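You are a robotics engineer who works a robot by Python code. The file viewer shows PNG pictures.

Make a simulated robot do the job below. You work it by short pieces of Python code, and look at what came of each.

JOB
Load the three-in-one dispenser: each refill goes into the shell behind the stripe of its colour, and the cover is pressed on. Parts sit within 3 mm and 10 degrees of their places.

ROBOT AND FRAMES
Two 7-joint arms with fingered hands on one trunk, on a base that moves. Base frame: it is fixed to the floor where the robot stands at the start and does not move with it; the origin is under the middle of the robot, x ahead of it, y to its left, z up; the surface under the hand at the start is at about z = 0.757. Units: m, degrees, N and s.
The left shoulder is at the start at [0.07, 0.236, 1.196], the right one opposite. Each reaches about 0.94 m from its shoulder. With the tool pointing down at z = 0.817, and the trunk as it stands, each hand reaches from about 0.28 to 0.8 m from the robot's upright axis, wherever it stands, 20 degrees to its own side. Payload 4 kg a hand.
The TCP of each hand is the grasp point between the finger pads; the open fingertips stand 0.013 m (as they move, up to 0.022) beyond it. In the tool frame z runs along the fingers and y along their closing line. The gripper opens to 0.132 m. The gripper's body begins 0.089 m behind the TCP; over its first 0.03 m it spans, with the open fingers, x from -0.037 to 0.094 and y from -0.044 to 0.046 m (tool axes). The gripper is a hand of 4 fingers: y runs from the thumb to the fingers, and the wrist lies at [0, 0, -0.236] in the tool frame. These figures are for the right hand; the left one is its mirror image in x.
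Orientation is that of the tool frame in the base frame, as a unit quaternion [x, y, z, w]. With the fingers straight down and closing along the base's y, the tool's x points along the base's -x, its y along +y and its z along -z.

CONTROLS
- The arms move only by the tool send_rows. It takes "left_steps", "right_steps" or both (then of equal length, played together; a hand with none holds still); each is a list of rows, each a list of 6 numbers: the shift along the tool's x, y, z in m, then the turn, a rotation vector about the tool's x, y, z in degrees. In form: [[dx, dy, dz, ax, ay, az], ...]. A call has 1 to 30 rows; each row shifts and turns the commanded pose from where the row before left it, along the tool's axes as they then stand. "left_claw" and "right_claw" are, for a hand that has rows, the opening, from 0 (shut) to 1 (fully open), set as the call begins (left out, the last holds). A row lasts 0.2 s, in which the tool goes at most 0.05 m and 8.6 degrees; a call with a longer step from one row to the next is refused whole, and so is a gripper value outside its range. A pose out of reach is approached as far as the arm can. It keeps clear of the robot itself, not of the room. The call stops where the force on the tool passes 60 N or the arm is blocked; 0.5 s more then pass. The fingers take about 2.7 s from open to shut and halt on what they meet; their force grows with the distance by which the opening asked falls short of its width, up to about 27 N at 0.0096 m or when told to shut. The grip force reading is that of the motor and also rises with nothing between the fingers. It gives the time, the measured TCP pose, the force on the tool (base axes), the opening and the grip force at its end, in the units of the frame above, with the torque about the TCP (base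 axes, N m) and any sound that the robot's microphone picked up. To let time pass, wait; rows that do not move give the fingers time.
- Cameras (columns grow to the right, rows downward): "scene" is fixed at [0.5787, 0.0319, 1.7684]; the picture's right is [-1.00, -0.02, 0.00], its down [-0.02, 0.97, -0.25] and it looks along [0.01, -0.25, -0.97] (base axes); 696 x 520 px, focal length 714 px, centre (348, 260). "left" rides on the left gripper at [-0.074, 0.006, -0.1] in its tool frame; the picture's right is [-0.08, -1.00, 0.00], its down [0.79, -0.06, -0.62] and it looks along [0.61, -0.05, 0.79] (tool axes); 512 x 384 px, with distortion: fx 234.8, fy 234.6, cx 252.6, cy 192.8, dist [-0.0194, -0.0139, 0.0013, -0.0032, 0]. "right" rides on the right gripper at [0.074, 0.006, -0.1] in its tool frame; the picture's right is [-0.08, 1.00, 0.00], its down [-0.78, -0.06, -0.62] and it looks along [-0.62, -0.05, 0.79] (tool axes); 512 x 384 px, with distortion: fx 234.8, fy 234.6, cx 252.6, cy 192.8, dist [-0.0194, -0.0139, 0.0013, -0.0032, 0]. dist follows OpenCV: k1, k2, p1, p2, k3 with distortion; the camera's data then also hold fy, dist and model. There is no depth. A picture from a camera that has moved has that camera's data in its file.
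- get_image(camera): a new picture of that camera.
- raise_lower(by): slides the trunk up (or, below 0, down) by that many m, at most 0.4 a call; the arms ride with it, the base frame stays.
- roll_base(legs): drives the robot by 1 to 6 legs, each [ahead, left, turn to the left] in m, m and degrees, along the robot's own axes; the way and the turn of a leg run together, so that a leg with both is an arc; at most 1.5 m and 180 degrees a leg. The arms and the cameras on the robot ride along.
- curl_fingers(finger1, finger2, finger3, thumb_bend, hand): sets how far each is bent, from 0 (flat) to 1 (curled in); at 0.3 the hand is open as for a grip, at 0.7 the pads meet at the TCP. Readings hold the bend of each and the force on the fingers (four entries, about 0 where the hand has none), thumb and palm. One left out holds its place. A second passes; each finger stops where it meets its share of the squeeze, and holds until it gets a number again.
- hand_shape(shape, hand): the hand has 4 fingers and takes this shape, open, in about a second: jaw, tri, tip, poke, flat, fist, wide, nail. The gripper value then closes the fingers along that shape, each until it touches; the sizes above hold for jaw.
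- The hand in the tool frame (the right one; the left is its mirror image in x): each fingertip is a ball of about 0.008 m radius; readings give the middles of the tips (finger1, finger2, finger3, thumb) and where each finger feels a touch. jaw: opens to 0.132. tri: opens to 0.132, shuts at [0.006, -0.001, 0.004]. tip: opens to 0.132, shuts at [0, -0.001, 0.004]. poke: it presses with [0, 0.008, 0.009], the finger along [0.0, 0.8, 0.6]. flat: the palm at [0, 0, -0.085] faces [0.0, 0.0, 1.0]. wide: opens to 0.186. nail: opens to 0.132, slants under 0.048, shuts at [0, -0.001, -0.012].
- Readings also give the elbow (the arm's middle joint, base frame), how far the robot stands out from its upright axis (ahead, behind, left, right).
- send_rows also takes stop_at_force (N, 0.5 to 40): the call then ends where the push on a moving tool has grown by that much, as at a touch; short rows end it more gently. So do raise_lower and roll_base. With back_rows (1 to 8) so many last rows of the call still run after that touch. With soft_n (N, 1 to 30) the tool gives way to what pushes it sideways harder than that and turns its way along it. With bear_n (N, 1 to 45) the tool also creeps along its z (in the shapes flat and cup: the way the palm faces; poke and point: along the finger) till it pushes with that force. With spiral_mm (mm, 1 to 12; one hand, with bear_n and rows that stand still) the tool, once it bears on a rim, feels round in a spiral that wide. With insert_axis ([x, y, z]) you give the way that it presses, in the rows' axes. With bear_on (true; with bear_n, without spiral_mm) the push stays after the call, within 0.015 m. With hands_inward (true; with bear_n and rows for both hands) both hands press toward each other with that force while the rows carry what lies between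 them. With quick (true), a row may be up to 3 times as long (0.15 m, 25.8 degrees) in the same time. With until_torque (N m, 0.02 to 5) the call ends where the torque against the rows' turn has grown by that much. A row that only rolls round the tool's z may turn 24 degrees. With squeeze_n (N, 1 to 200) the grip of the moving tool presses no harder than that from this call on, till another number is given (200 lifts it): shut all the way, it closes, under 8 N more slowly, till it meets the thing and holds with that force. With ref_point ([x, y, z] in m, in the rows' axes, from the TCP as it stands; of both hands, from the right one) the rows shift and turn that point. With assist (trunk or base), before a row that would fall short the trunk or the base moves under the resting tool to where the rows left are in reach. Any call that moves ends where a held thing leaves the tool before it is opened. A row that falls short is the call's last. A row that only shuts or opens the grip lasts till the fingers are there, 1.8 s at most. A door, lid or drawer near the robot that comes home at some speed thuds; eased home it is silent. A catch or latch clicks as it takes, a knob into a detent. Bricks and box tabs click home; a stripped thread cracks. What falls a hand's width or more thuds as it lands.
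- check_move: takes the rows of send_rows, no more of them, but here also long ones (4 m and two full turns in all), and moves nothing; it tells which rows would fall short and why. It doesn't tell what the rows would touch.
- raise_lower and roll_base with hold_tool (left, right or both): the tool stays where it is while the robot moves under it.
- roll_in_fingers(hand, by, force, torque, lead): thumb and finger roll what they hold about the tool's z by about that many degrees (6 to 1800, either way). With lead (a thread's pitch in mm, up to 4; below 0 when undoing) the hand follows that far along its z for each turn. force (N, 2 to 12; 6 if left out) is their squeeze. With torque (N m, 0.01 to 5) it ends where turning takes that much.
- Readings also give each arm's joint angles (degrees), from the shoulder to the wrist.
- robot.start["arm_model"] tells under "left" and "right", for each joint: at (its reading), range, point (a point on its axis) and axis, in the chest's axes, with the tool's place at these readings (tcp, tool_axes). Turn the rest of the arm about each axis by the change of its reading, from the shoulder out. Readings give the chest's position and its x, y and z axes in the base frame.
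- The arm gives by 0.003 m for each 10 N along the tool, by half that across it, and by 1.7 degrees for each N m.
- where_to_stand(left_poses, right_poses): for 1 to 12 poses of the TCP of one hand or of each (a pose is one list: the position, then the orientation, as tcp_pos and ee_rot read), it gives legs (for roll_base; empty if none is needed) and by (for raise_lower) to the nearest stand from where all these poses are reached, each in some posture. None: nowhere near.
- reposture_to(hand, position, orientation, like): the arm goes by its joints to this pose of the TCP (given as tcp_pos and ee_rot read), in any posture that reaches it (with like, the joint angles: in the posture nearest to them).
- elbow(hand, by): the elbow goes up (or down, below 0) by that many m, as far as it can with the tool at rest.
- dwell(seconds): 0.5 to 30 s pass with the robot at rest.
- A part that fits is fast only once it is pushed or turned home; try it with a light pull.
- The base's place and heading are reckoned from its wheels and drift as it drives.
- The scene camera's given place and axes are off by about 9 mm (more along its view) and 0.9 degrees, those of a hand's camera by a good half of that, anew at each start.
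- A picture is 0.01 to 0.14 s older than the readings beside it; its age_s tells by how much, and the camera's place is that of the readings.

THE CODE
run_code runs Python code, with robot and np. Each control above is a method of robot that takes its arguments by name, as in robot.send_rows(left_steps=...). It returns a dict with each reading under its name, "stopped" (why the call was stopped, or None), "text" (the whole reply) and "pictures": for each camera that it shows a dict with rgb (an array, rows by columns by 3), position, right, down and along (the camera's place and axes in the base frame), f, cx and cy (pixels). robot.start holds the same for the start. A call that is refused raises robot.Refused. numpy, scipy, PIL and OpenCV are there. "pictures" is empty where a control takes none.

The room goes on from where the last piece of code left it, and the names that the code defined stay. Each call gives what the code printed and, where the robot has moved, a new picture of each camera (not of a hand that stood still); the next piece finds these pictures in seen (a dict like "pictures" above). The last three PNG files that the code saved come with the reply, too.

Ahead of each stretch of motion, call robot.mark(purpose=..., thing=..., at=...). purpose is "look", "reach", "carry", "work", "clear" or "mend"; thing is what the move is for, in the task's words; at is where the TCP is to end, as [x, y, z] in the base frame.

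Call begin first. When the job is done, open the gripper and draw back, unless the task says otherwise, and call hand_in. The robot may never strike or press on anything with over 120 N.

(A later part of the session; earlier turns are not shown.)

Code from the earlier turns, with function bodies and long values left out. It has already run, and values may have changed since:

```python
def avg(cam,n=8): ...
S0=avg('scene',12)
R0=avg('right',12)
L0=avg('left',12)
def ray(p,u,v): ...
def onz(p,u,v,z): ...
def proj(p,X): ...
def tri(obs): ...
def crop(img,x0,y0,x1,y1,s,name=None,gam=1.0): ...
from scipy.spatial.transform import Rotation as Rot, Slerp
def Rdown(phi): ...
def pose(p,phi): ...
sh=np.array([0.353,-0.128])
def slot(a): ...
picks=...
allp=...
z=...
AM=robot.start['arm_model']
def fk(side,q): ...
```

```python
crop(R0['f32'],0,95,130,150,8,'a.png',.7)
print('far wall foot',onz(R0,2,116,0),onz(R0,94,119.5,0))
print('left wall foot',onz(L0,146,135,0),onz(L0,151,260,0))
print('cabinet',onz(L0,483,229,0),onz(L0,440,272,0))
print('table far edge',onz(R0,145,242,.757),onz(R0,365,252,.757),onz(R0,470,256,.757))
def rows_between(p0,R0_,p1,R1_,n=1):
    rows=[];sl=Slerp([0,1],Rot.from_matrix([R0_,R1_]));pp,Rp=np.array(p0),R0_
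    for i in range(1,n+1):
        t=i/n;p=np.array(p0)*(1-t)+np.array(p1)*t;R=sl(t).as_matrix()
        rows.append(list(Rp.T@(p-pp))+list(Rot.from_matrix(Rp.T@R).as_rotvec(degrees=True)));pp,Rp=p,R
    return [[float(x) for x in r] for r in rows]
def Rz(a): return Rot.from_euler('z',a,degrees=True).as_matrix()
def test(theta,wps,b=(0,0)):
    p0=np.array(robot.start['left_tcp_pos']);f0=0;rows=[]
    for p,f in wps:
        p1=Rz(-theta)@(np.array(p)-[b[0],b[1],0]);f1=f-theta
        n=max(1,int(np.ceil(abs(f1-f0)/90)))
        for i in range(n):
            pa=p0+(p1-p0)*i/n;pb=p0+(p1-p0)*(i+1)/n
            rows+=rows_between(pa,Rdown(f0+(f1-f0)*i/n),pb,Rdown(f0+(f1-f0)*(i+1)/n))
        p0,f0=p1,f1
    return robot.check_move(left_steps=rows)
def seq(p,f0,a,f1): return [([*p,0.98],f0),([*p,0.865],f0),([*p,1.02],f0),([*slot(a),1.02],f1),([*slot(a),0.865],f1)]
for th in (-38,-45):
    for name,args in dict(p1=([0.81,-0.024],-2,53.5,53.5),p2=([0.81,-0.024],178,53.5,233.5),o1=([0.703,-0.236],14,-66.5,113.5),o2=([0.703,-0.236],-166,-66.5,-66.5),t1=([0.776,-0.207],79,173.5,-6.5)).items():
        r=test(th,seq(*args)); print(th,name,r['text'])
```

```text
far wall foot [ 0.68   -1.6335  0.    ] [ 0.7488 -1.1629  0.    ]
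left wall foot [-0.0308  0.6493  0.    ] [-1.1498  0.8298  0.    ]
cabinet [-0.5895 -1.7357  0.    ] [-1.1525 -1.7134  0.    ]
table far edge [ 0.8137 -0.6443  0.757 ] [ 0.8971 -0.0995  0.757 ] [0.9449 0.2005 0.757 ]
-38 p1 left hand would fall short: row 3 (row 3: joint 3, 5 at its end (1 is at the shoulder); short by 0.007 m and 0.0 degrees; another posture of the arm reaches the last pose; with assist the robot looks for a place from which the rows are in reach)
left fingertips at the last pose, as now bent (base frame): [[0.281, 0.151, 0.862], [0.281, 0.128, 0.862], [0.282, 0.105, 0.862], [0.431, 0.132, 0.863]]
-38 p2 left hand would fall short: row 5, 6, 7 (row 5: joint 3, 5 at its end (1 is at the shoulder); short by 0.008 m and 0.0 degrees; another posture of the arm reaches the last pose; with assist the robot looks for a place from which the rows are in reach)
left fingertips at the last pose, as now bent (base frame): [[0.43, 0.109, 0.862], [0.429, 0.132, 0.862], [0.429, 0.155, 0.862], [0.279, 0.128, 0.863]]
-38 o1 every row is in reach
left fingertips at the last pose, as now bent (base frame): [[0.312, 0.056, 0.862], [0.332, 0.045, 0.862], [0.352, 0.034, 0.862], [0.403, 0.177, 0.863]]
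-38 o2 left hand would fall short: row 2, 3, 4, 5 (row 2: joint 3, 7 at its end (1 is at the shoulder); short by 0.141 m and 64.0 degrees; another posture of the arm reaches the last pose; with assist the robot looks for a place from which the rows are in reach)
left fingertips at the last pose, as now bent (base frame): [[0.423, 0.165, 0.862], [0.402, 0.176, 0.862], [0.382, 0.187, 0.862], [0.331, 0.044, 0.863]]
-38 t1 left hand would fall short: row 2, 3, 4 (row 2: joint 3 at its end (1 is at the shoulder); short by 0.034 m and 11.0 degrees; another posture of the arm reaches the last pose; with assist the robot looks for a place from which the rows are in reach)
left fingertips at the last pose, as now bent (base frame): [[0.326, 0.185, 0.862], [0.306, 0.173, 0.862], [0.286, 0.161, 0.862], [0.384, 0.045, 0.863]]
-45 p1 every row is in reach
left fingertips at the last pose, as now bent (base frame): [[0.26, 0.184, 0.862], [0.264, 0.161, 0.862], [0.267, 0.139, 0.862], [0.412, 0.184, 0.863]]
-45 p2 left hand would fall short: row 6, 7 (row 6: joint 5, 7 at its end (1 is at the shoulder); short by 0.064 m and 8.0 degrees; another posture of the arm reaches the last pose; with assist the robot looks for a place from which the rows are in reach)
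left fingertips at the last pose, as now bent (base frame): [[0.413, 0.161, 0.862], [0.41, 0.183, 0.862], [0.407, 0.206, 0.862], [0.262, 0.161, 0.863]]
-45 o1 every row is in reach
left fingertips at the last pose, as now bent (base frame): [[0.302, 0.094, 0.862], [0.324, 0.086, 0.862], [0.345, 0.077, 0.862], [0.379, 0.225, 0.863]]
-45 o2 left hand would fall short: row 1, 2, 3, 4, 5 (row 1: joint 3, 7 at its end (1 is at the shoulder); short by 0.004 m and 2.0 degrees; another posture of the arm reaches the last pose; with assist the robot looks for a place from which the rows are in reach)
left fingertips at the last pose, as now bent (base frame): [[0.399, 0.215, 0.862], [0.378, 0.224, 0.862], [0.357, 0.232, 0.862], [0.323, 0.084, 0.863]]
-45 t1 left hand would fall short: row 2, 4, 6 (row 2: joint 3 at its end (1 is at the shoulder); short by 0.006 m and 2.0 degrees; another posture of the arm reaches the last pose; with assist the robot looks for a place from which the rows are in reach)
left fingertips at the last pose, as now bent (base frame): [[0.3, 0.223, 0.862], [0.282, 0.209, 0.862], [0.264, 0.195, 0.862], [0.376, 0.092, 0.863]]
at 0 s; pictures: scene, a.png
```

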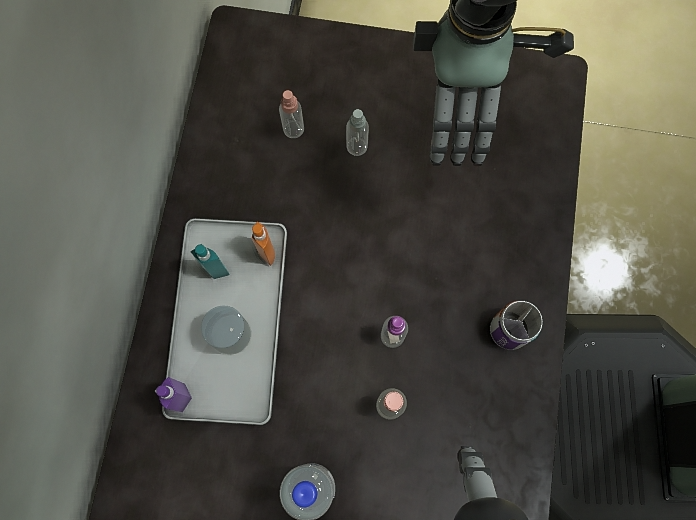

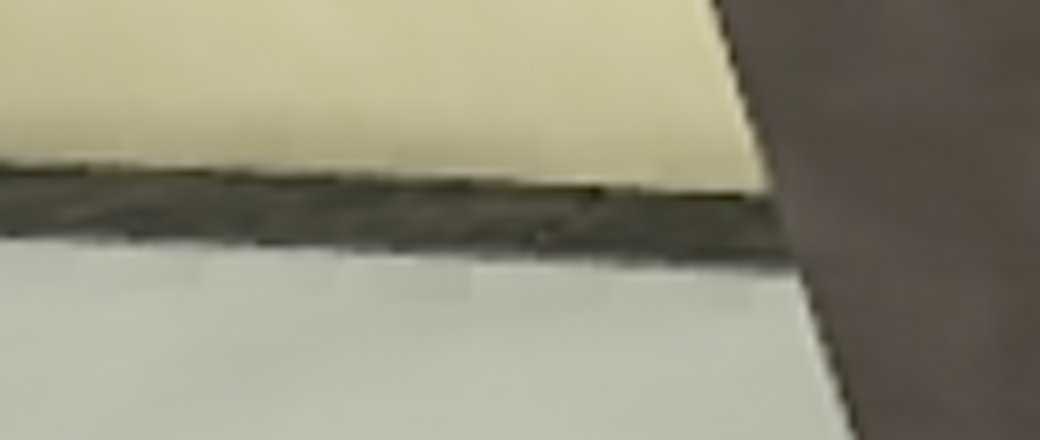

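```python
from scipy.optimize import minimize, least_squares
rng_=np.array(AM['left']['range'])
def margin(q): return np.min(np.minimum(q-rng_[:,0],rng_[:,1]-q)[:6])
def ikbest(pc,q0,side='left'):
    # pc: tcp in chest axes, tool down; maximise the least joint margin (joints 1..6)
    def con(x):
        p,R,_,_=fk(side,np.r_[x[:6],0]); return np.r_[(p-pc)*100,R[:2,2]*20]
    def ine(x): return np.r_[x[:6]-rng_[:6,0]-x[6],rng_[:6,1]-x[:6]-x[6]]
    r=minimize(lambda x:-x[6]*0.1,np.r_[q0[:6],0],method='SLSQP',constraints=[dict(type='eq',fun=con),dict(type='ineq',fun=ine)],options=dict(maxiter=80))
    return r.x[:6],r.x[6],np.abs(con(r.x)).max()
qA=np.array(AM['left']['at']); qB=np.array([-22,137,-22,115,62,34,0.])
W=dict(teal_lo=[.776,-.207,.865],teal_hi=[.776,-.207,.98],pur_lo=[.81,-.024,.865],pur_hi=[.81,-.024,1.0],cov=[.75,-.115,.79],mid=[.53,-.12,1.02],sh_hi=[.345,-.128,1.0],sh_lo=[.345,-.128,.865])
for th,b,dz in [(-45,(0,0),0),(-45,(0,0),0.08),(-55,(0,0),0.0),(-55,(0,0),0.08),(-55,(0,0),0.15),(-65,(0,0),0.1)]:
    print('stand',th,b,dz)
    for k,w in W.items():
        pc=Rz(-th)@(np.array(w)-[b[0],b[1],0])-[0.004,0,1.1947+dz]
        a=ikbest(pc,qA);bb=ikbest(pc,qB)
        print('  ',k,np.round(a[0]),round(a[1],1),round(a[2],2),'|',np.round(bb[0]),round(bb[1],1),round(bb[2],2))
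```

```text
stand -45 (0, 0) 0
   teal_lo [  95.   19. -136.   25.  -73.   42.] 11.2 0.0 | [-78. 159.  31.  42. -56.  47.] -11.8 0.0
   teal_hi [ 107.   16. -152.   29.  -76.   57.] -4.7 0.0 | [-65. 162.  21.  44. -58.  58.] -15.0 0.0
   pur_lo [ 106.   48. -133.   54.  -70.   27.] 13.8 0.0 | [-61. 142.   8.  66. -35.  44.] 5.1 0.0
   pur_hi [ 121.   42. -144.   50.  -81.   37.] 2.9 0.0 | [-56. 139.  29.  53. -76.  42.] 8.1 0.0
   cov [  97.   43. -127.   62.  -64.   19.] 20.5 0.0 | [-69. 150.  12.  71. -27.  35.] -3.1 0.0
   mid [ 143.   47. -135.  118.  -72.   29.] 11.8 0.0 | [-36. 134.  43. 118. -71.  29.] 13.1 0.0
   sh_hi [118.  41. -92. 143. -83.  25.] 1.3 0.0 | [ -11.  333. -356.   91. -295.  118.] -210.6 0.0
   sh_lo [  98.   39. -103.  140.  -80.   -2.] 3.9 0.0 | [   8.  350. -291.   14. -157.   10.] -202.8 9.01
stand -45 (0, 0) 0.08
   teal_lo [  86.   16. -141.   20.  -62.   46.] 6.0 0.0 | [-81. 162.  10.  47. -20.  50.] -15.4 0.0
   teal_hi [  99.   19. -138.   27.  -75.   44.] 9.0 0.0 | [-75. 159.  31.  42. -60.  49.] -12.1 0.0
   pur_lo [  93.   47. -127.   48.  -64.   24.] 19.8 0.0 | [-100.  164.  -87.   34.   82.   -5.] -33.6 0.0
   pur_hi [ 113.   47. -137.   54.  -74.   30.] 9.6 0.0 | [-58. 139.  18.  63. -54.  42.] 8.2 0.0
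   cov [  84.   39. -122.   52.  -59.   17.] 25.3 0.0 | [-80. 158.  -1.  64.  -3.  35.] -14.2 0.0
   mid [ 130.   50. -133.  119.  -70.   17.] 14.4 0.0 | [-48. 131.  45. 119. -68.  17.] 16.0 0.0
   sh_hi [105.  40. -97. 143. -83.   9.] 1.3 0.0 | [-160.  190. -467.   14. -152.   11.] -2.858157166306996e+16 1.86
   sh_lo [  90.   37. -113.  133.  -73.  -15.] 10.8 0.0 | [  87.  351. -351. -100. -170. -192.] -204.0 0.0
stand -55 (0, 0) 0.0
   teal_lo [ 104.   43. -133.   53.  -70.   28.] 14.4 0.0 | [-64. 145.  14.  64. -39.  43.] 2.3 0.0
   teal_hi [ 118.   39. -141.   51.  -78.   37.] 5.7 0.0 | [-61. 142.  35.  53. -75.  39.] 5.4 0.0
   pur_lo [ 115.   67. -136.   63.  -73.   19.] 10.6 0.0 | [-1382. -1020.  -383.    43.   254. -1478.] -1362.9 0.0
   pur_hi [ 135.   60. -149.   60.  -86.   27.] -1.8 0.0 | [-36. 129.   4.  68. -66.  42.] 17.9 0.0
   cov [ 101.   61. -128.   72.  -65.   13.] 19.4 0.0 | [-116.  158. -254.  337.  114.  176.] -193.1 0.0
   mid [ 156.   61. -144.  125.  -81.   26.] 2.7 0.0 | [-103.  196. -136.  120.  133.    8.] -49.2 0.0
   sh_hi [127.  53. -99. 151. -80.  29.] -7.5 0.0 | [ 371.  333.   64.   76. -144.   50.] -201.2 0.0
   sh_lo [ 100.   51. -106.  148.  -80.   -4.] -4.5 0.0 | [  18.  348. -281.   14. -158.   10.] -45304.3 5.29
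stand -55 (0, 0) 0.08
   teal_lo [  93.   42. -127.   47.  -64.   25.] 19.8 0.0 | [-72. 152.  -4.  62.  -6.  43.] -6.3 0.0
   teal_hi [ 109.   43. -135.   53.  -72.   30.] 11.9 0.0 | [-62. 143.  20.  62. -51.  42.] 4.2 0.0
   pur_lo [  98.   66. -128.   59.  -65.   18.] 19.1 0.0 | [-271.   67. -112.   56.  289.   12.] -205.0 0.0
   pur_hi [ 125.   65. -142.   63.  -79.   21.] 5.2 0.0 | [-43. 124.   8.  70. -59.  36.] 22.8 0.0
   cov [  86.   58. -121.   64.  -58.   12.] 26.4 0.0 | [-120.  165.   60.  328.  280.   46.] -195.8 0.0
   mid [ 141.   66. -141.  127.  -78.   14.] 6.4 0.0 | [-116.  197. -134.  121.  133.   -4.] -50.0 0.0
   sh_hi [ 113.   51. -105.  152.  -79.    9.] -7.6 0.0 | [  26.  316. -275.   83.   36.  146.] -169.1 0.0
   sh_lo [  81.   51. -105.  140.  -80.  -20.] 3.7 0.0 | [   8.  372. -405.   36.  -17.  147.] -3671.1 0.0
stand -55 (0, 0) 0.15
   teal_lo [  81.   37. -123.   34.  -60.   26.] 23.9 0.0 | [-109.  159. -120.    3.   71.  -36.] -42.9 0.0
   teal_hi [  99.   43. -130.   51.  -67.   26.] 16.8 0.0 | [-67. 148.   6.  64. -26.  44.] -0.6 0.0
   pur_lo [  83.   62. -121.   52.  -58.   19.] 26.2 0.0 | [-140.  130. -182.   33.  277.  -52.] -192.8 0.0
   pur_hi [ 112.   67. -135.   63.  -72.   19.] 12.2 0.0 | [-111.  131.   45.  362.  119.  122.] -218.0 0.0
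   cov [  73.   52. -115.   53.  -52.   13.] 31.8 0.0 | [-152.  152. -154.   47.  297.  -79.] -212.5 0.0
   mid [ 126.   68. -136.  125.  -73.    4.] 11.0 0.0 | [-121.  202. -126.  120.  123.  -14.] -55.1 0.0
   sh_hi [  96.   51. -105.  147.  -81.   -7.] -3.3 0.0 | [-162.  199. -425.   14. -152.   11.] -1.0225341071853718e+16 8.71
   sh_lo [  74.   49. -111.  131.  -71.  -29.] 12.9 0.0 | [  73.  357. -357.  -96. -176. -203.] -210.3 0.0
stand -65 (0, 0) 0.1
   teal_lo [  93.   60. -126.   57.  -63.   18.] 21.4 0.0 | [-151.  155. -208.  383.  115.   37.] -239.2 25.34
   teal_hi [ 115.   62. -136.   64.  -73.   21.] 10.5 0.0 | [-113.  134. -175.   24.  238.  -76.] -153.7 0.0
   pur_lo [  99.   82. -128.   63.  -65.   14.] 19.4 0.0 | [  52.   46. -596.   12.  244.  181.] -449.2 0.0
   pur_hi [ 147.   84. -151.   65.  -88.    6.] -4.0 0.0 | [1572.   67. 1091.  669. -653.  683.] -1401.6 0.0
   cov [  80.   73. -117.   69.  -54.    9.] 29.6 0.0 | [-285.   74. -109.   69.  303.    8.] -219.2 0.0
   mid [  3. 110.  -9. 133. -73.  11.] 11.0 0.0 | [  25.  345. -283.   67.   46.  131.] -198.4 0.0
   sh_hi [ 150.   40. -161.  158.  -44.   -0.] -13.7 0.0 | [-125.  473. -276.  159. -270.  220.] -326.3 0.0
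   sh_lo [  88.   61. -122.  144.  -70.  -27.] -0.3 0.0 | [  2792.   3721.  24893. -12816.   -427. -16587.] -24745.8 0.0
at 0 s; pictures: none, as the robot has not moved
```

```python
import time
t0=time.time()
W2=dict(teal_lo=[.776,-.207,.865],teal_hi=[.776,-.207,.97],pur_hi=[.80,-.03,.99],sh_hi=[.345,-.128,.99],sh_lo=[.345,-.128,.865],mid=[.53,-.12,1.02],cov_lo=[.353,-.128,.86])
for th in (-48,-55,-62):
  for by in (0.04,0.08,0.12):
    for dz in (0.08,0.14):
        b=(0.13*by,by)
        ms=[]
        for k,w in W2.items():
            pc=Rz(-th)@(np.array(w)-[b[0],b[1],0])-[0.004,0,1.1947+dz]
            a=ikbest(pc,qA); ms.append(a[1] if a[2]<.05 else -99)
        print(th,by,dz,np.round(ms,1),round(min(ms),1))
print(time.time()-t0)
```

```text
-48 0.04 0.08 [ 0.3  3.5 10.6  5.8 14.3 15.1 15.3] 0.3
-48 0.04 0.14 [-9.5  4.1 15.2  8.8 20.9 17.2 22. ] -9.5
-48 0.08 0.08 [-15.  -12.   11.3  12.7  20.4  17.   21.3] -15.0
-48 0.08 0.14 [-99.  -11.7  15.6  15.4  24.   18.8  24.1] -99
-48 0.12 0.08 [-99.  -23.3  11.6  19.8  24.5  18.4  24.4] -99
-48 0.12 0.14 [-99.  -24.9  15.6  22.2  24.6  19.9  24.7] -99
-55 0.04 0.08 [18.8 12.3  7.7 -0.4  9.2 10.3 10.3] -0.4
-55 0.04 0.14 [17.9 16.3 13.3  3.2 16.4 13.4 17.5] 3.2
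-55 0.08 0.08 [ 8.3 10.   9.2  6.8 15.2 13.2 16.2] 6.8
-55 0.08 0.14 [-2.2 12.9 14.2  9.8 21.7 15.8 22.8] -2.2
-55 0.12 0.08 [-10.   -8.4  10.3  14.   21.5  15.4  22.3] -10.0
-55 0.12 0.14 [-19.8  -7.3  15.   16.6  24.1  17.6  24.2] -19.8
-62 0.04 0.08 [19.8 11.7  2.2 -6.4  4.3  2.9  5.5] -6.4
-62 0.04 0.14 [24.1 16.4  9.4 -2.5 12.1  7.4 13.2] -2.5
-62 0.08 0.08 [19.2 11.9  4.9  0.7 10.1  7.7 11.1] 0.7
-62 0.08 0.14 [22.4 16.2 11.3  4.2 17.2 11.4 18.2] 4.2
-62 0.12 0.08 [14.4 10.5  7.   8.1 16.3 11.  17.2] 7.0
-62 0.12 0.14 [ 3.1 14.5 12.8 11.  22.7 14.1 23.7] 3.1
7.176516056060791
at 0 s; pictures: none, as the robot has not moved
```

```python
th,b,dz=-57,(0.008,0.075),0.12
for k,w in W2.items():
    pc=Rz(-th)@(np.array(w)-[b[0],b[1],0])-[0.004,0,1.1947+dz]
    a=ikbest(pc,qA); p,R,pts,_=fk('left',np.r_[a[0],0]); 
    f=np.degrees(np.arctan2(-R[1,0],-R[0,0]))+th
    print(k,np.round(a[0]),round(a[1],1),'world yaw at j7=0:',round(f),'elbow',Rz(th)@(pts[3]+[0.004,0,1.1947+dz])+[b[0],b[1],0])
def test(theta,wps,b=(0,0),dz=0):
    p0=np.array(robot.start['left_tcp_pos']);f0=0;rows=[]
    for p,f in wps:
        p1=Rz(-theta)@(np.array(p)-[b[0],b[1],dz]);f1=f-theta
        n=max(1,int(np.ceil(abs(f1-f0)/120)))
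        for i in range(n):
            pa=p0+(p1-p0)*i/n;pb=p0+(p1-p0)*(i+1)/n
            rows+=rows_between(pa,Rdown(f0+(f1-f0)*i/n),pb,Rdown(f0+(f1-f0)*(i+1)/n))
        p0,f0=p1,f1
    return robot.check_move(left_steps=rows)
def seq(p,f0,a,f1): return [([*p,0.97],f0),([*p,0.865],f0),([*p,1.0],f0),([*slot(a),1.0],f1),([*slot(a),0.865],f1),([*slot(a),0.95],f1)]
opts=dict(p1=([0.81,-0.024],-2,53.5,53.5),p2=([0.81,-0.024],178,53.5,233.5),p3=([0.81,-0.024],88,53.5,143.5),p4=([0.81,-0.024],-182,53.5,-126.5),o1=([0.703,-0.236],14,-66.5,113.5),t1=([0.776,-0.207],79,173.5,-6.5))
for name,args in opts.items():
    print(name,test(th,seq(*args),b,dz)['text'].split('\n')[0])
print(test(th,seq(*opts['p3'])+seq(*opts['o1'])+seq(*opts['t1']),b,dz)['text'] if 0 else '')
```

```text
teal_lo [  81.   24. -136.   18.  -60.   43.] 10.5 world yaw at j7=0: 114 elbow [ 0.5207 -0.0549  1.2409]
teal_hi [  97.   32. -133.   36.  -70.   35.] 14.0 world yaw at j7=0: 115 elbow [ 0.5499 -0.0228  1.3316]
pur_hi [ 113.   61. -135.   65.  -72.   20.] 11.6 world yaw at j7=0: 121 elbow [0.589  0.1549 1.3688]
sh_hi [ 102.   42. -107.  138.  -78.   -0.] 6.2 world yaw at j7=0: 29 elbow [0.5704 0.0307 1.3641]
sh_lo [  88.   38. -118.  127.  -67.  -18.] 17.4 world yaw at j7=0: 38 elbow [0.5648 0.0087 1.2916]
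mid [ 126.   57. -134.  119.  -71.   10.] 13.4 world yaw at j7=0: 67 elbow [0.5774 0.1474 1.4191]
cov_lo [  88.   39. -119.  126.  -66.  -18.] 18.5 world yaw at j7=0: 40 elbow [0.567  0.0142 1.2909]
p1 every row is in reach
p2 left hand would fall short: row 5, 6, 7 (row 5: joint 5, 7 at its end (1 is at the shoulder); short by 0.08 m and 10.0 degrees; another posture of the arm reaches the last pose; with assist the robot looks for a place from which the rows are in reach)
p3 every row is in reach
p4 left hand would fall short: row 1, 2, 3, 4, 5 (row 1: joint 3, 7 at its end (1 is at the shoulder); short by 0.056 m and 13.0 degrees; another posture of the arm reaches the last pose; with assist the robot looks for a place from which the rows are in reach)
o1 every row is in reach
t1 every row is in reach
at 0 s; pictures: scene
```

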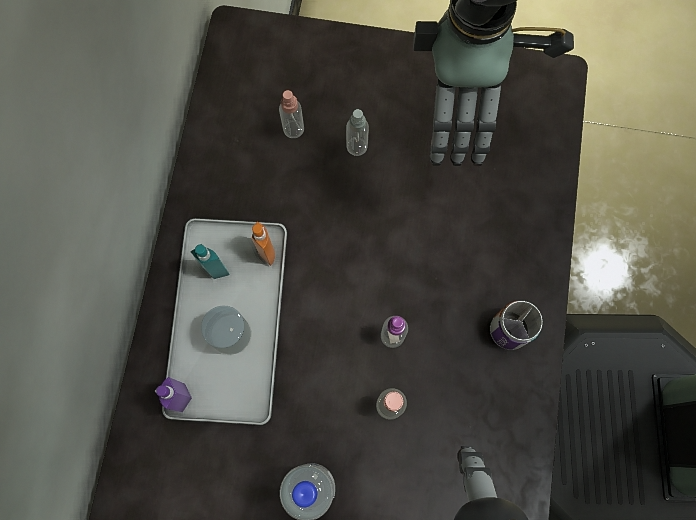

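```python
T=np.radians(th);V=np.array([[np.sin(T),-(1-np.cos(T))],[1-np.cos(T),np.sin(T)]])/T
al=np.linalg.solve(V,np.array(b));print(al)
def show(r,side='left'):
    print('t',r['time_s'],'stopped',r['stopped'],'| p',r[side+'_tcp_pos'],'q',r[side+'_ee_rot'],'F',r[side+'_force'],'T',r[side+'_wrist_torque'],'w',r[side+'_gripper_width'],'gf',r[side+'_finger_force'])
    print('  ff',r[side+'_finger forces'],'tips',r[side+'_fingertips'],'j',r[side+'_joint angles'],'base',r['robot x, y, heading'],'chest',r['chest position'])
    ex=[l for l in r['text'].split('\n') if not l.startswith(('left_','right_','time_s','trunk','robot x','stands','chest'))]
    if ex: print('  ',ex)
robot.mark(purpose='reach',thing='purple refill',at=[0.81,-0.024,0.865])
r=robot.roll_base(legs=[[float(al[0]),float(al[1]),th]]);show(r)
if r['stopped'] is None:
    L1=avg('left',8);L1['r']=r;R1=avg('right',4);S1=avg('scene',6)
    r=robot.raise_lower(by=dz);show(r)
    r=robot.hand_shape(shape='tip',hand='left');show(r)
    L2=avg('left',8);L2['r']=r
    crop(L1['f32'],0,0,512,384,2,'a.png',.7)
last=r
```

```text
[-0.03    0.0727]
t 3.1 stopped None | p [0.3462, -0.2749, 1.0763] q [0.499, 0.866, 0.001, -0.002] F [0.0, 0.9, 0.4] T [0.01, -0.02, 0.02] w 0.1318 gf 0.1
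  ff [0.0, 0.0, 0.0, 0.0, 0.1, 0.0] tips [[-0.0226, 0.0745, 0.0049], [-0.0005, 0.0746, 0.0054], [0.0237, 0.0742, 0.0055], [0.0003, -0.0757, 0.0043]] j [128.5, 28.0, -104.4, 108.6, -83.7, 33.3, -101.8] base [0.0104, 0.074, -60.3] chest [0.0107, 0.0711, 1.1958]
t 5.1 stopped None | p [0.3456, -0.2755, 1.1971] q [0.499, 0.866, 0.001, -0.002] F [-1.0, 0.9, 0.2] T [0.0, 0.01, 0.0] w 0.1318 gf 0.1
  ff [0.0, 0.0, 0.1, 0.1, 0.0, 0.0] tips [[-0.0226, 0.0745, 0.0049], [-0.0005, 0.0746, 0.0054], [0.0237, 0.0742, 0.0055], [0.0003, -0.0757, 0.0043]] j [128.7, 28.0, -104.5, 108.6, -83.7, 33.5, -101.9] base [0.0104, 0.0739, -60.3] chest [0.0122, 0.0713, 1.3136]
t 6.0 stopped None | p [0.3466, -0.2749, 1.1961] q [0.499, 0.866, 0.001, -0.001] F [0.2, -0.4, 0.1] T [-0.02, 0.02, 0.02] w 0.1319 gf 0.0
  ff [0.1, 0.0, 0.0, 0.0, 0.1, 0.1] tips [[-0.023, 0.0975, -0.009], [-0.0005, 0.0746, 0.0054], [0.0235, 0.0975, -0.0089], [0.0, -0.0754, 0.003]] j [128.8, 28.0, -104.5, 108.6, -83.7, 33.5, -101.9] base [0.0104, 0.0739, -60.3] chest [0.012, 0.0718, 1.3137]
at 6 s; pictures: scene, right, left, a.png
```

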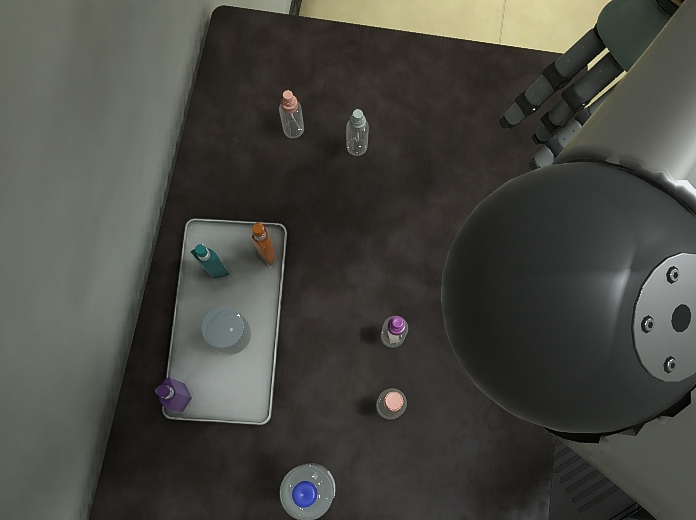

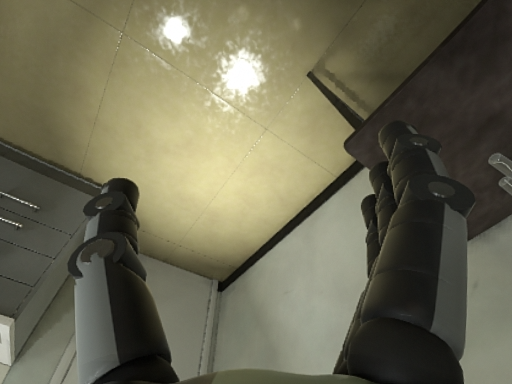

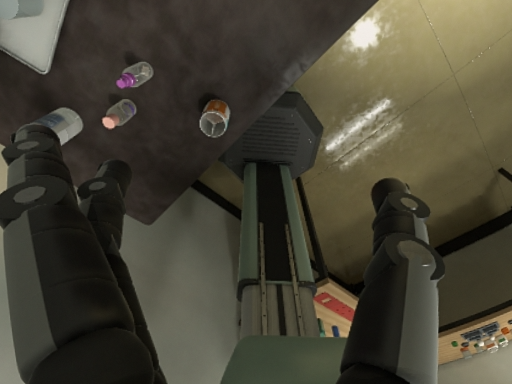

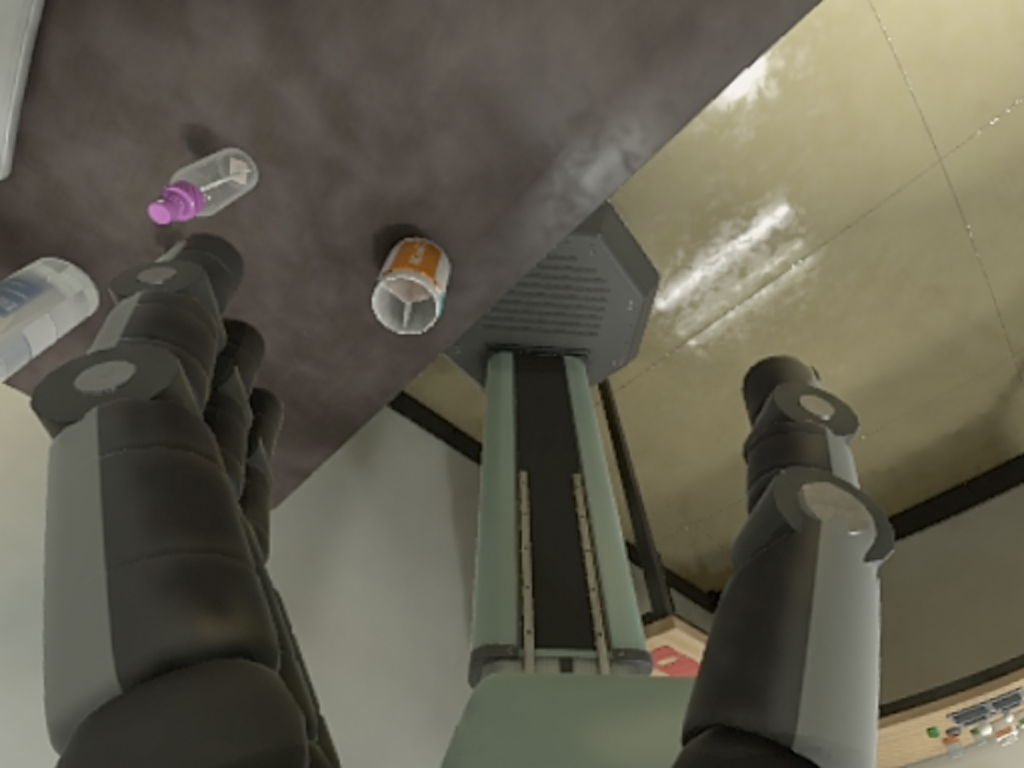

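```python
for nm,Lx in (('L1',L1),('L2',L2)):
    print(nm,proj(Lx,[[0.3546,-0.1284,0.8442],[0.5211,-0.1215,0.8728],[0.5243,-0.0247,0.8516]]))
crop(L1['f32'],175,105,240,175,12,'a.png',.7)
crop(L2['f32'],90,50,250,150,7,'b.png',.7)
def cur(r=None,side='left'):
    r=r or last
    return np.array(r[side+'_tcp_pos']),Rot.from_quat(r[side+'_ee_rot']).as_matrix()
def yaw_of(R): return np.degrees(np.arctan2(-R[1,0],-R[0,0]))
def chk(wps,f0):
    p0,_=cur();rows=[]
    for p1,f1 in wps:
        p1=np.array(p1,float)
        n=max(1,int(np.ceil(abs(f1-f0)/120)))
        for i in range(n):
            rows+=rows_between(p0+(p1-p0)*i/n,Rdown(f0+(f1-f0)*i/n),p0+(p1-p0)*(i+1)/n,Rdown(f0+(f1-f0)*(i+1)/n))
        p0,f0=p1,f1
    return robot.check_move(left_steps=rows)['text'].split('\n')[0]
print(yaw_of(cur()[1]))
for f in (88,110,125): print(f,chk(seq([0.81,-0.024],f,53.5,f+55.5),-60))
print(chk(seq([0.81,-0.024],110,53.5,165.5)+seq(*opts['o1']),-60))
print(chk(seq(*opts['o1'])+seq(*opts['t1']),-60))
```

```text
L1 [[196.6521 158.0472]
 [ 75.2731 110.5808]
 [ 70.1076 155.2565]]
L2 [[208.0831 127.884 ]
 [116.9776  85.7319]
 [106.7043 124.7908]]
-59.90210775721184
88 every row is in reach
110 every row is in reach
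125 every row is in reach
every row is in reach
every row is in reach
at 6 s; pictures: scene, a.png, b.png
```

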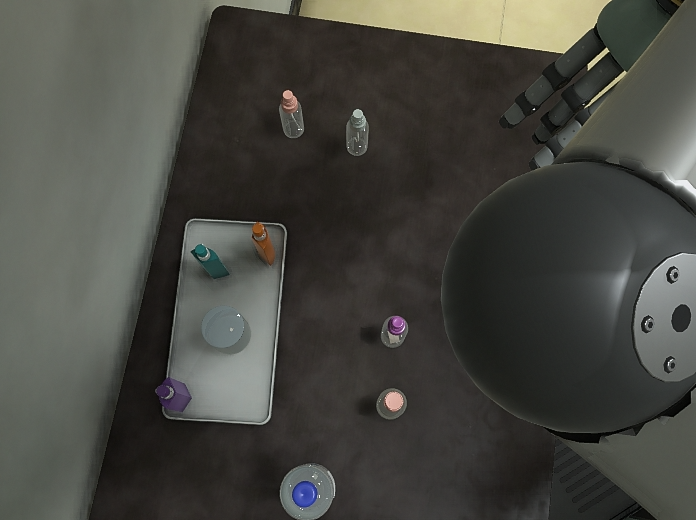

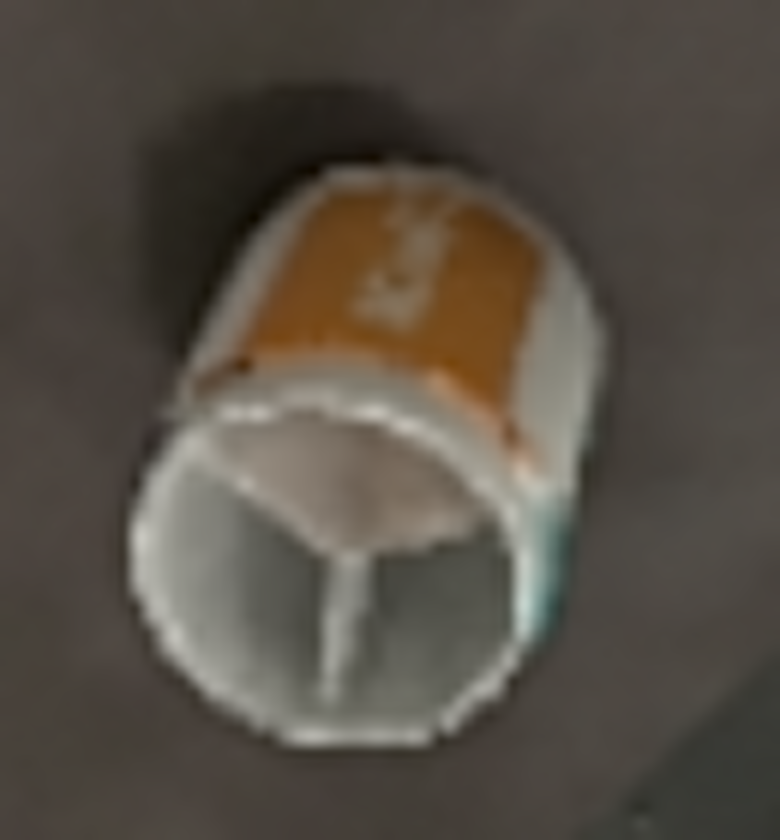

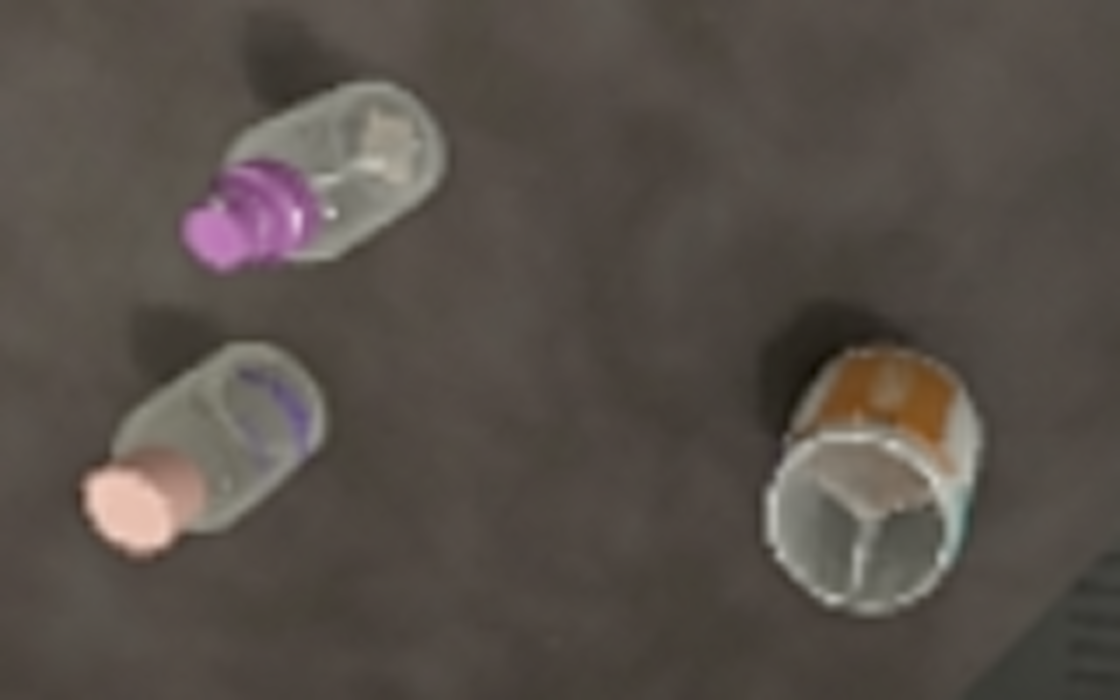

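```python
from scipy.interpolate import CubicSpline, PchipInterpolator
cmd={'p':cur()[0].copy(),'R':cur()[1].copy(),'f':yaw_of(cur()[1])}
def plan(wps,vmax=0.04,wmax=8.0,nmin=2,ease=True):
    """smooth path through waypoints [(pos,yaw)], from the commanded pose"""
    Pn=np.array([np.r_[cmd['p'],cmd['f']]]+[np.r_[p,f] for p,f in wps],float)
    seg=np.maximum(np.linalg.norm(np.diff(Pn[:,:3],axis=0),axis=1)/vmax,np.abs(np.diff(Pn[:,3]))/wmax)+1e-6
    s=np.r_[0,np.cumsum(seg)]
    sp=PchipInterpolator(s,Pn) if len(Pn)>2 else (lambda t:Pn[0]+np.outer(t,(Pn[1]-Pn[0]))/s[-1])
    ss=np.linspace(0,s[-1],400);Q=sp(ss)
    c=np.r_[0,np.cumsum(np.maximum(np.linalg.norm(np.diff(Q[:,:3],axis=0),axis=1)/vmax,np.abs(np.diff(Q[:,3]))/wmax)+1e-9)]
    n=max(nmin,int(np.ceil(c[-1])))
    w=np.ones(n)
    if ease and n>=3:
        w=np.r_[.35,.7,np.ones(n-1),.65,.3] if n>=5 else np.r_[.5,np.ones(n-1),.5]
    u=np.cumsum(w)/w.sum()*c[-1]
    Q=sp(np.interp(u,c,ss))
    rows=[];pp,Rp=cmd['p'],cmd['R'];E=Rot.from_matrix(Rdown(cmd['f']).T@cmd['R']).as_rotvec()
    for i,q in enumerate(Q):
        R=Rdown(q[3])@Rot.from_rotvec(E*(1-(i+1)/len(Q))).as_matrix()
        rows+=rows_between(pp,Rp,q[:3],R);pp,Rp=q[:3],R
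    return rows,Q[-1]
log=[]
def go(wps,vmax=0.04,wmax=8.0,nmin=2,ease=True,extra=0,**kw):
    global last
    rows,q=plan(wps,vmax,wmax,nmin,ease)
    rows+=[[0]*6]*extra
    assert len(rows)<=30,len(rows)
    c=robot.check_move(left_steps=rows)['text']
    if not c.startswith('every'):
        print('CHECK',c); 
        if not kw.pop('force',False): return None
    r=robot.send_rows(left_steps=rows,**kw);last=r;show(r)
    if r['stopped'] is None:
        cmd.update(p=q[:3].copy(),R=Rdown(q[3]),f=q[3])
        print('  rows',len(rows),'err mm',np.round((cur()[0]-cmd['p'])*1000,1),'deg',np.round(Rot.from_matrix(cur()[1]@cmd['R'].T).as_rotvec(degrees=True),2))
    else:
        p,R=cur();f=yaw_of(R);f+=360*np.round((q[3]-f)/360);cmd.update(p=p,R=R,f=f)
    log.append((r['time_s'],cmd['p'].copy(),cmd['f']))
    return r
def snap(n=10):
    q=avg('left',n);q['r']=last;q['cmd']=dict(cmd);return q
r=go([([0.70,-0.085,1.07],35),([0.808,-0.026,0.96],75)],vmax=0.045,left_claw=0.42)
L3=snap()
crop(L3['f32'],0,0,512,384,2,'a.png',.8)
```

```text
t 11.0 stopped None | p [0.81, -0.0254, 0.964] q [-0.608, 0.794, -0.001, 0.002] F [-0.6, 0.0, -0.4] T [0.0, 0.02, -0.01] w 0.0553 gf 0.1
  ff [0.0, 0.0, 0.0, 0.0, 0.0, 0.0] tips [[-0.0227, 0.1034, -0.0117], [-0.0007, 0.0348, 0.0054], [0.0243, 0.1036, -0.0113], [0.0006, -0.0375, 0.0038]] j [112.0, 67.7, -133.6, 65.1, -71.9, 16.7, -48.1] base [0.0104, 0.0739, -60.3] chest [0.0129, 0.0728, 1.3119]
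   ["left joints allow a turn about the tool's z of: [120.0, -220.0]"]
  rows 20 err mm [2.  0.6 4. ] deg [ 0.05 -0.25 -0.11]
at 11 s; pictures: scene, left, a.png
```

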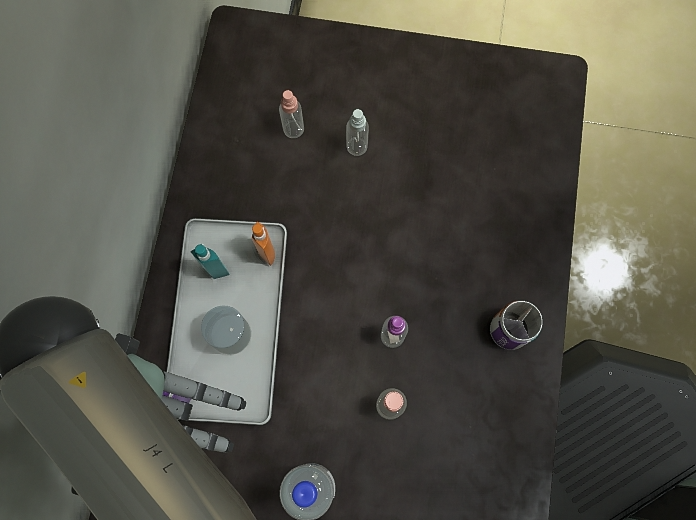

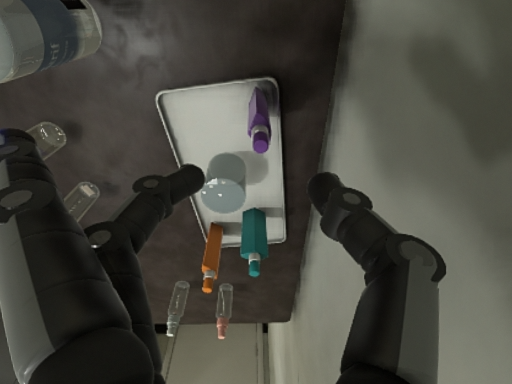

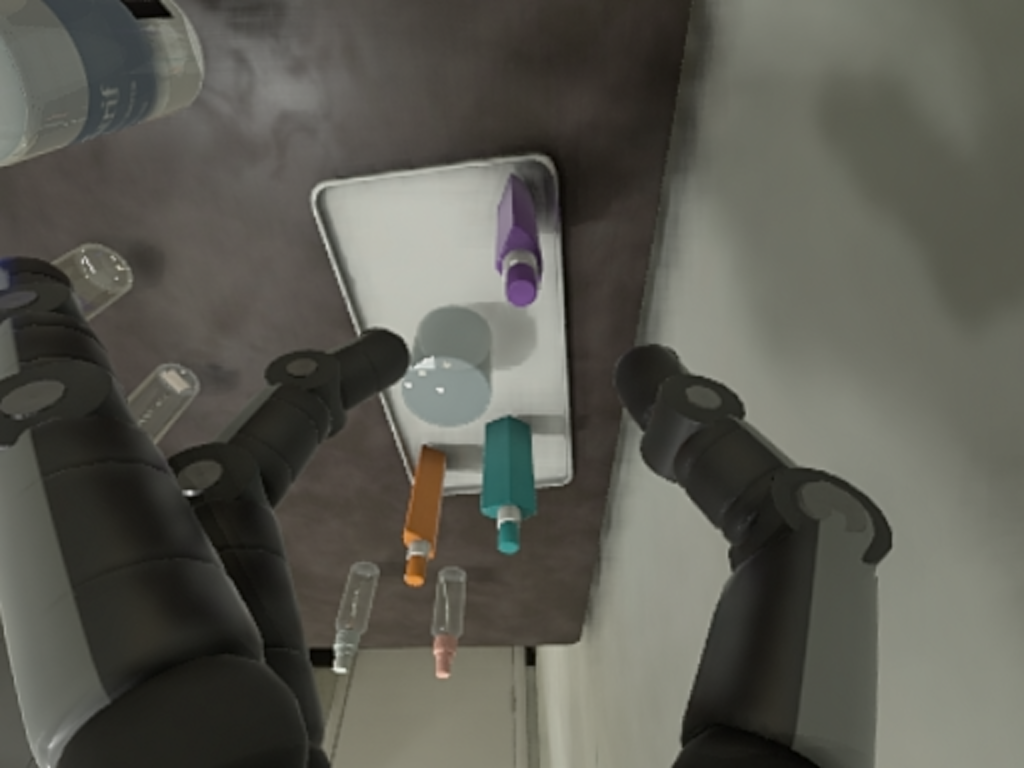

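```python
crop(L3['f32'],230,75,290,160,12,'a.png',.7)
crop(L3['f32'],190,195,280,300,10,'b.png',.7)
crop(L3['f32'],150,70,350,250,5,'c.png',.7)
print({k:L3[k] for k in ('position','right','down','along')})
```

```text
{'position': array([0.8217, 0.0475, 1.0631]), 'right': array([ 0.9825, -0.1859,  0.0027]), 'down': array([-0.1481, -0.774 ,  0.6156]), 'along': array([-0.1123, -0.6053, -0.788 ])}
at 11 s; pictures: a.png, b.png, c.png
```

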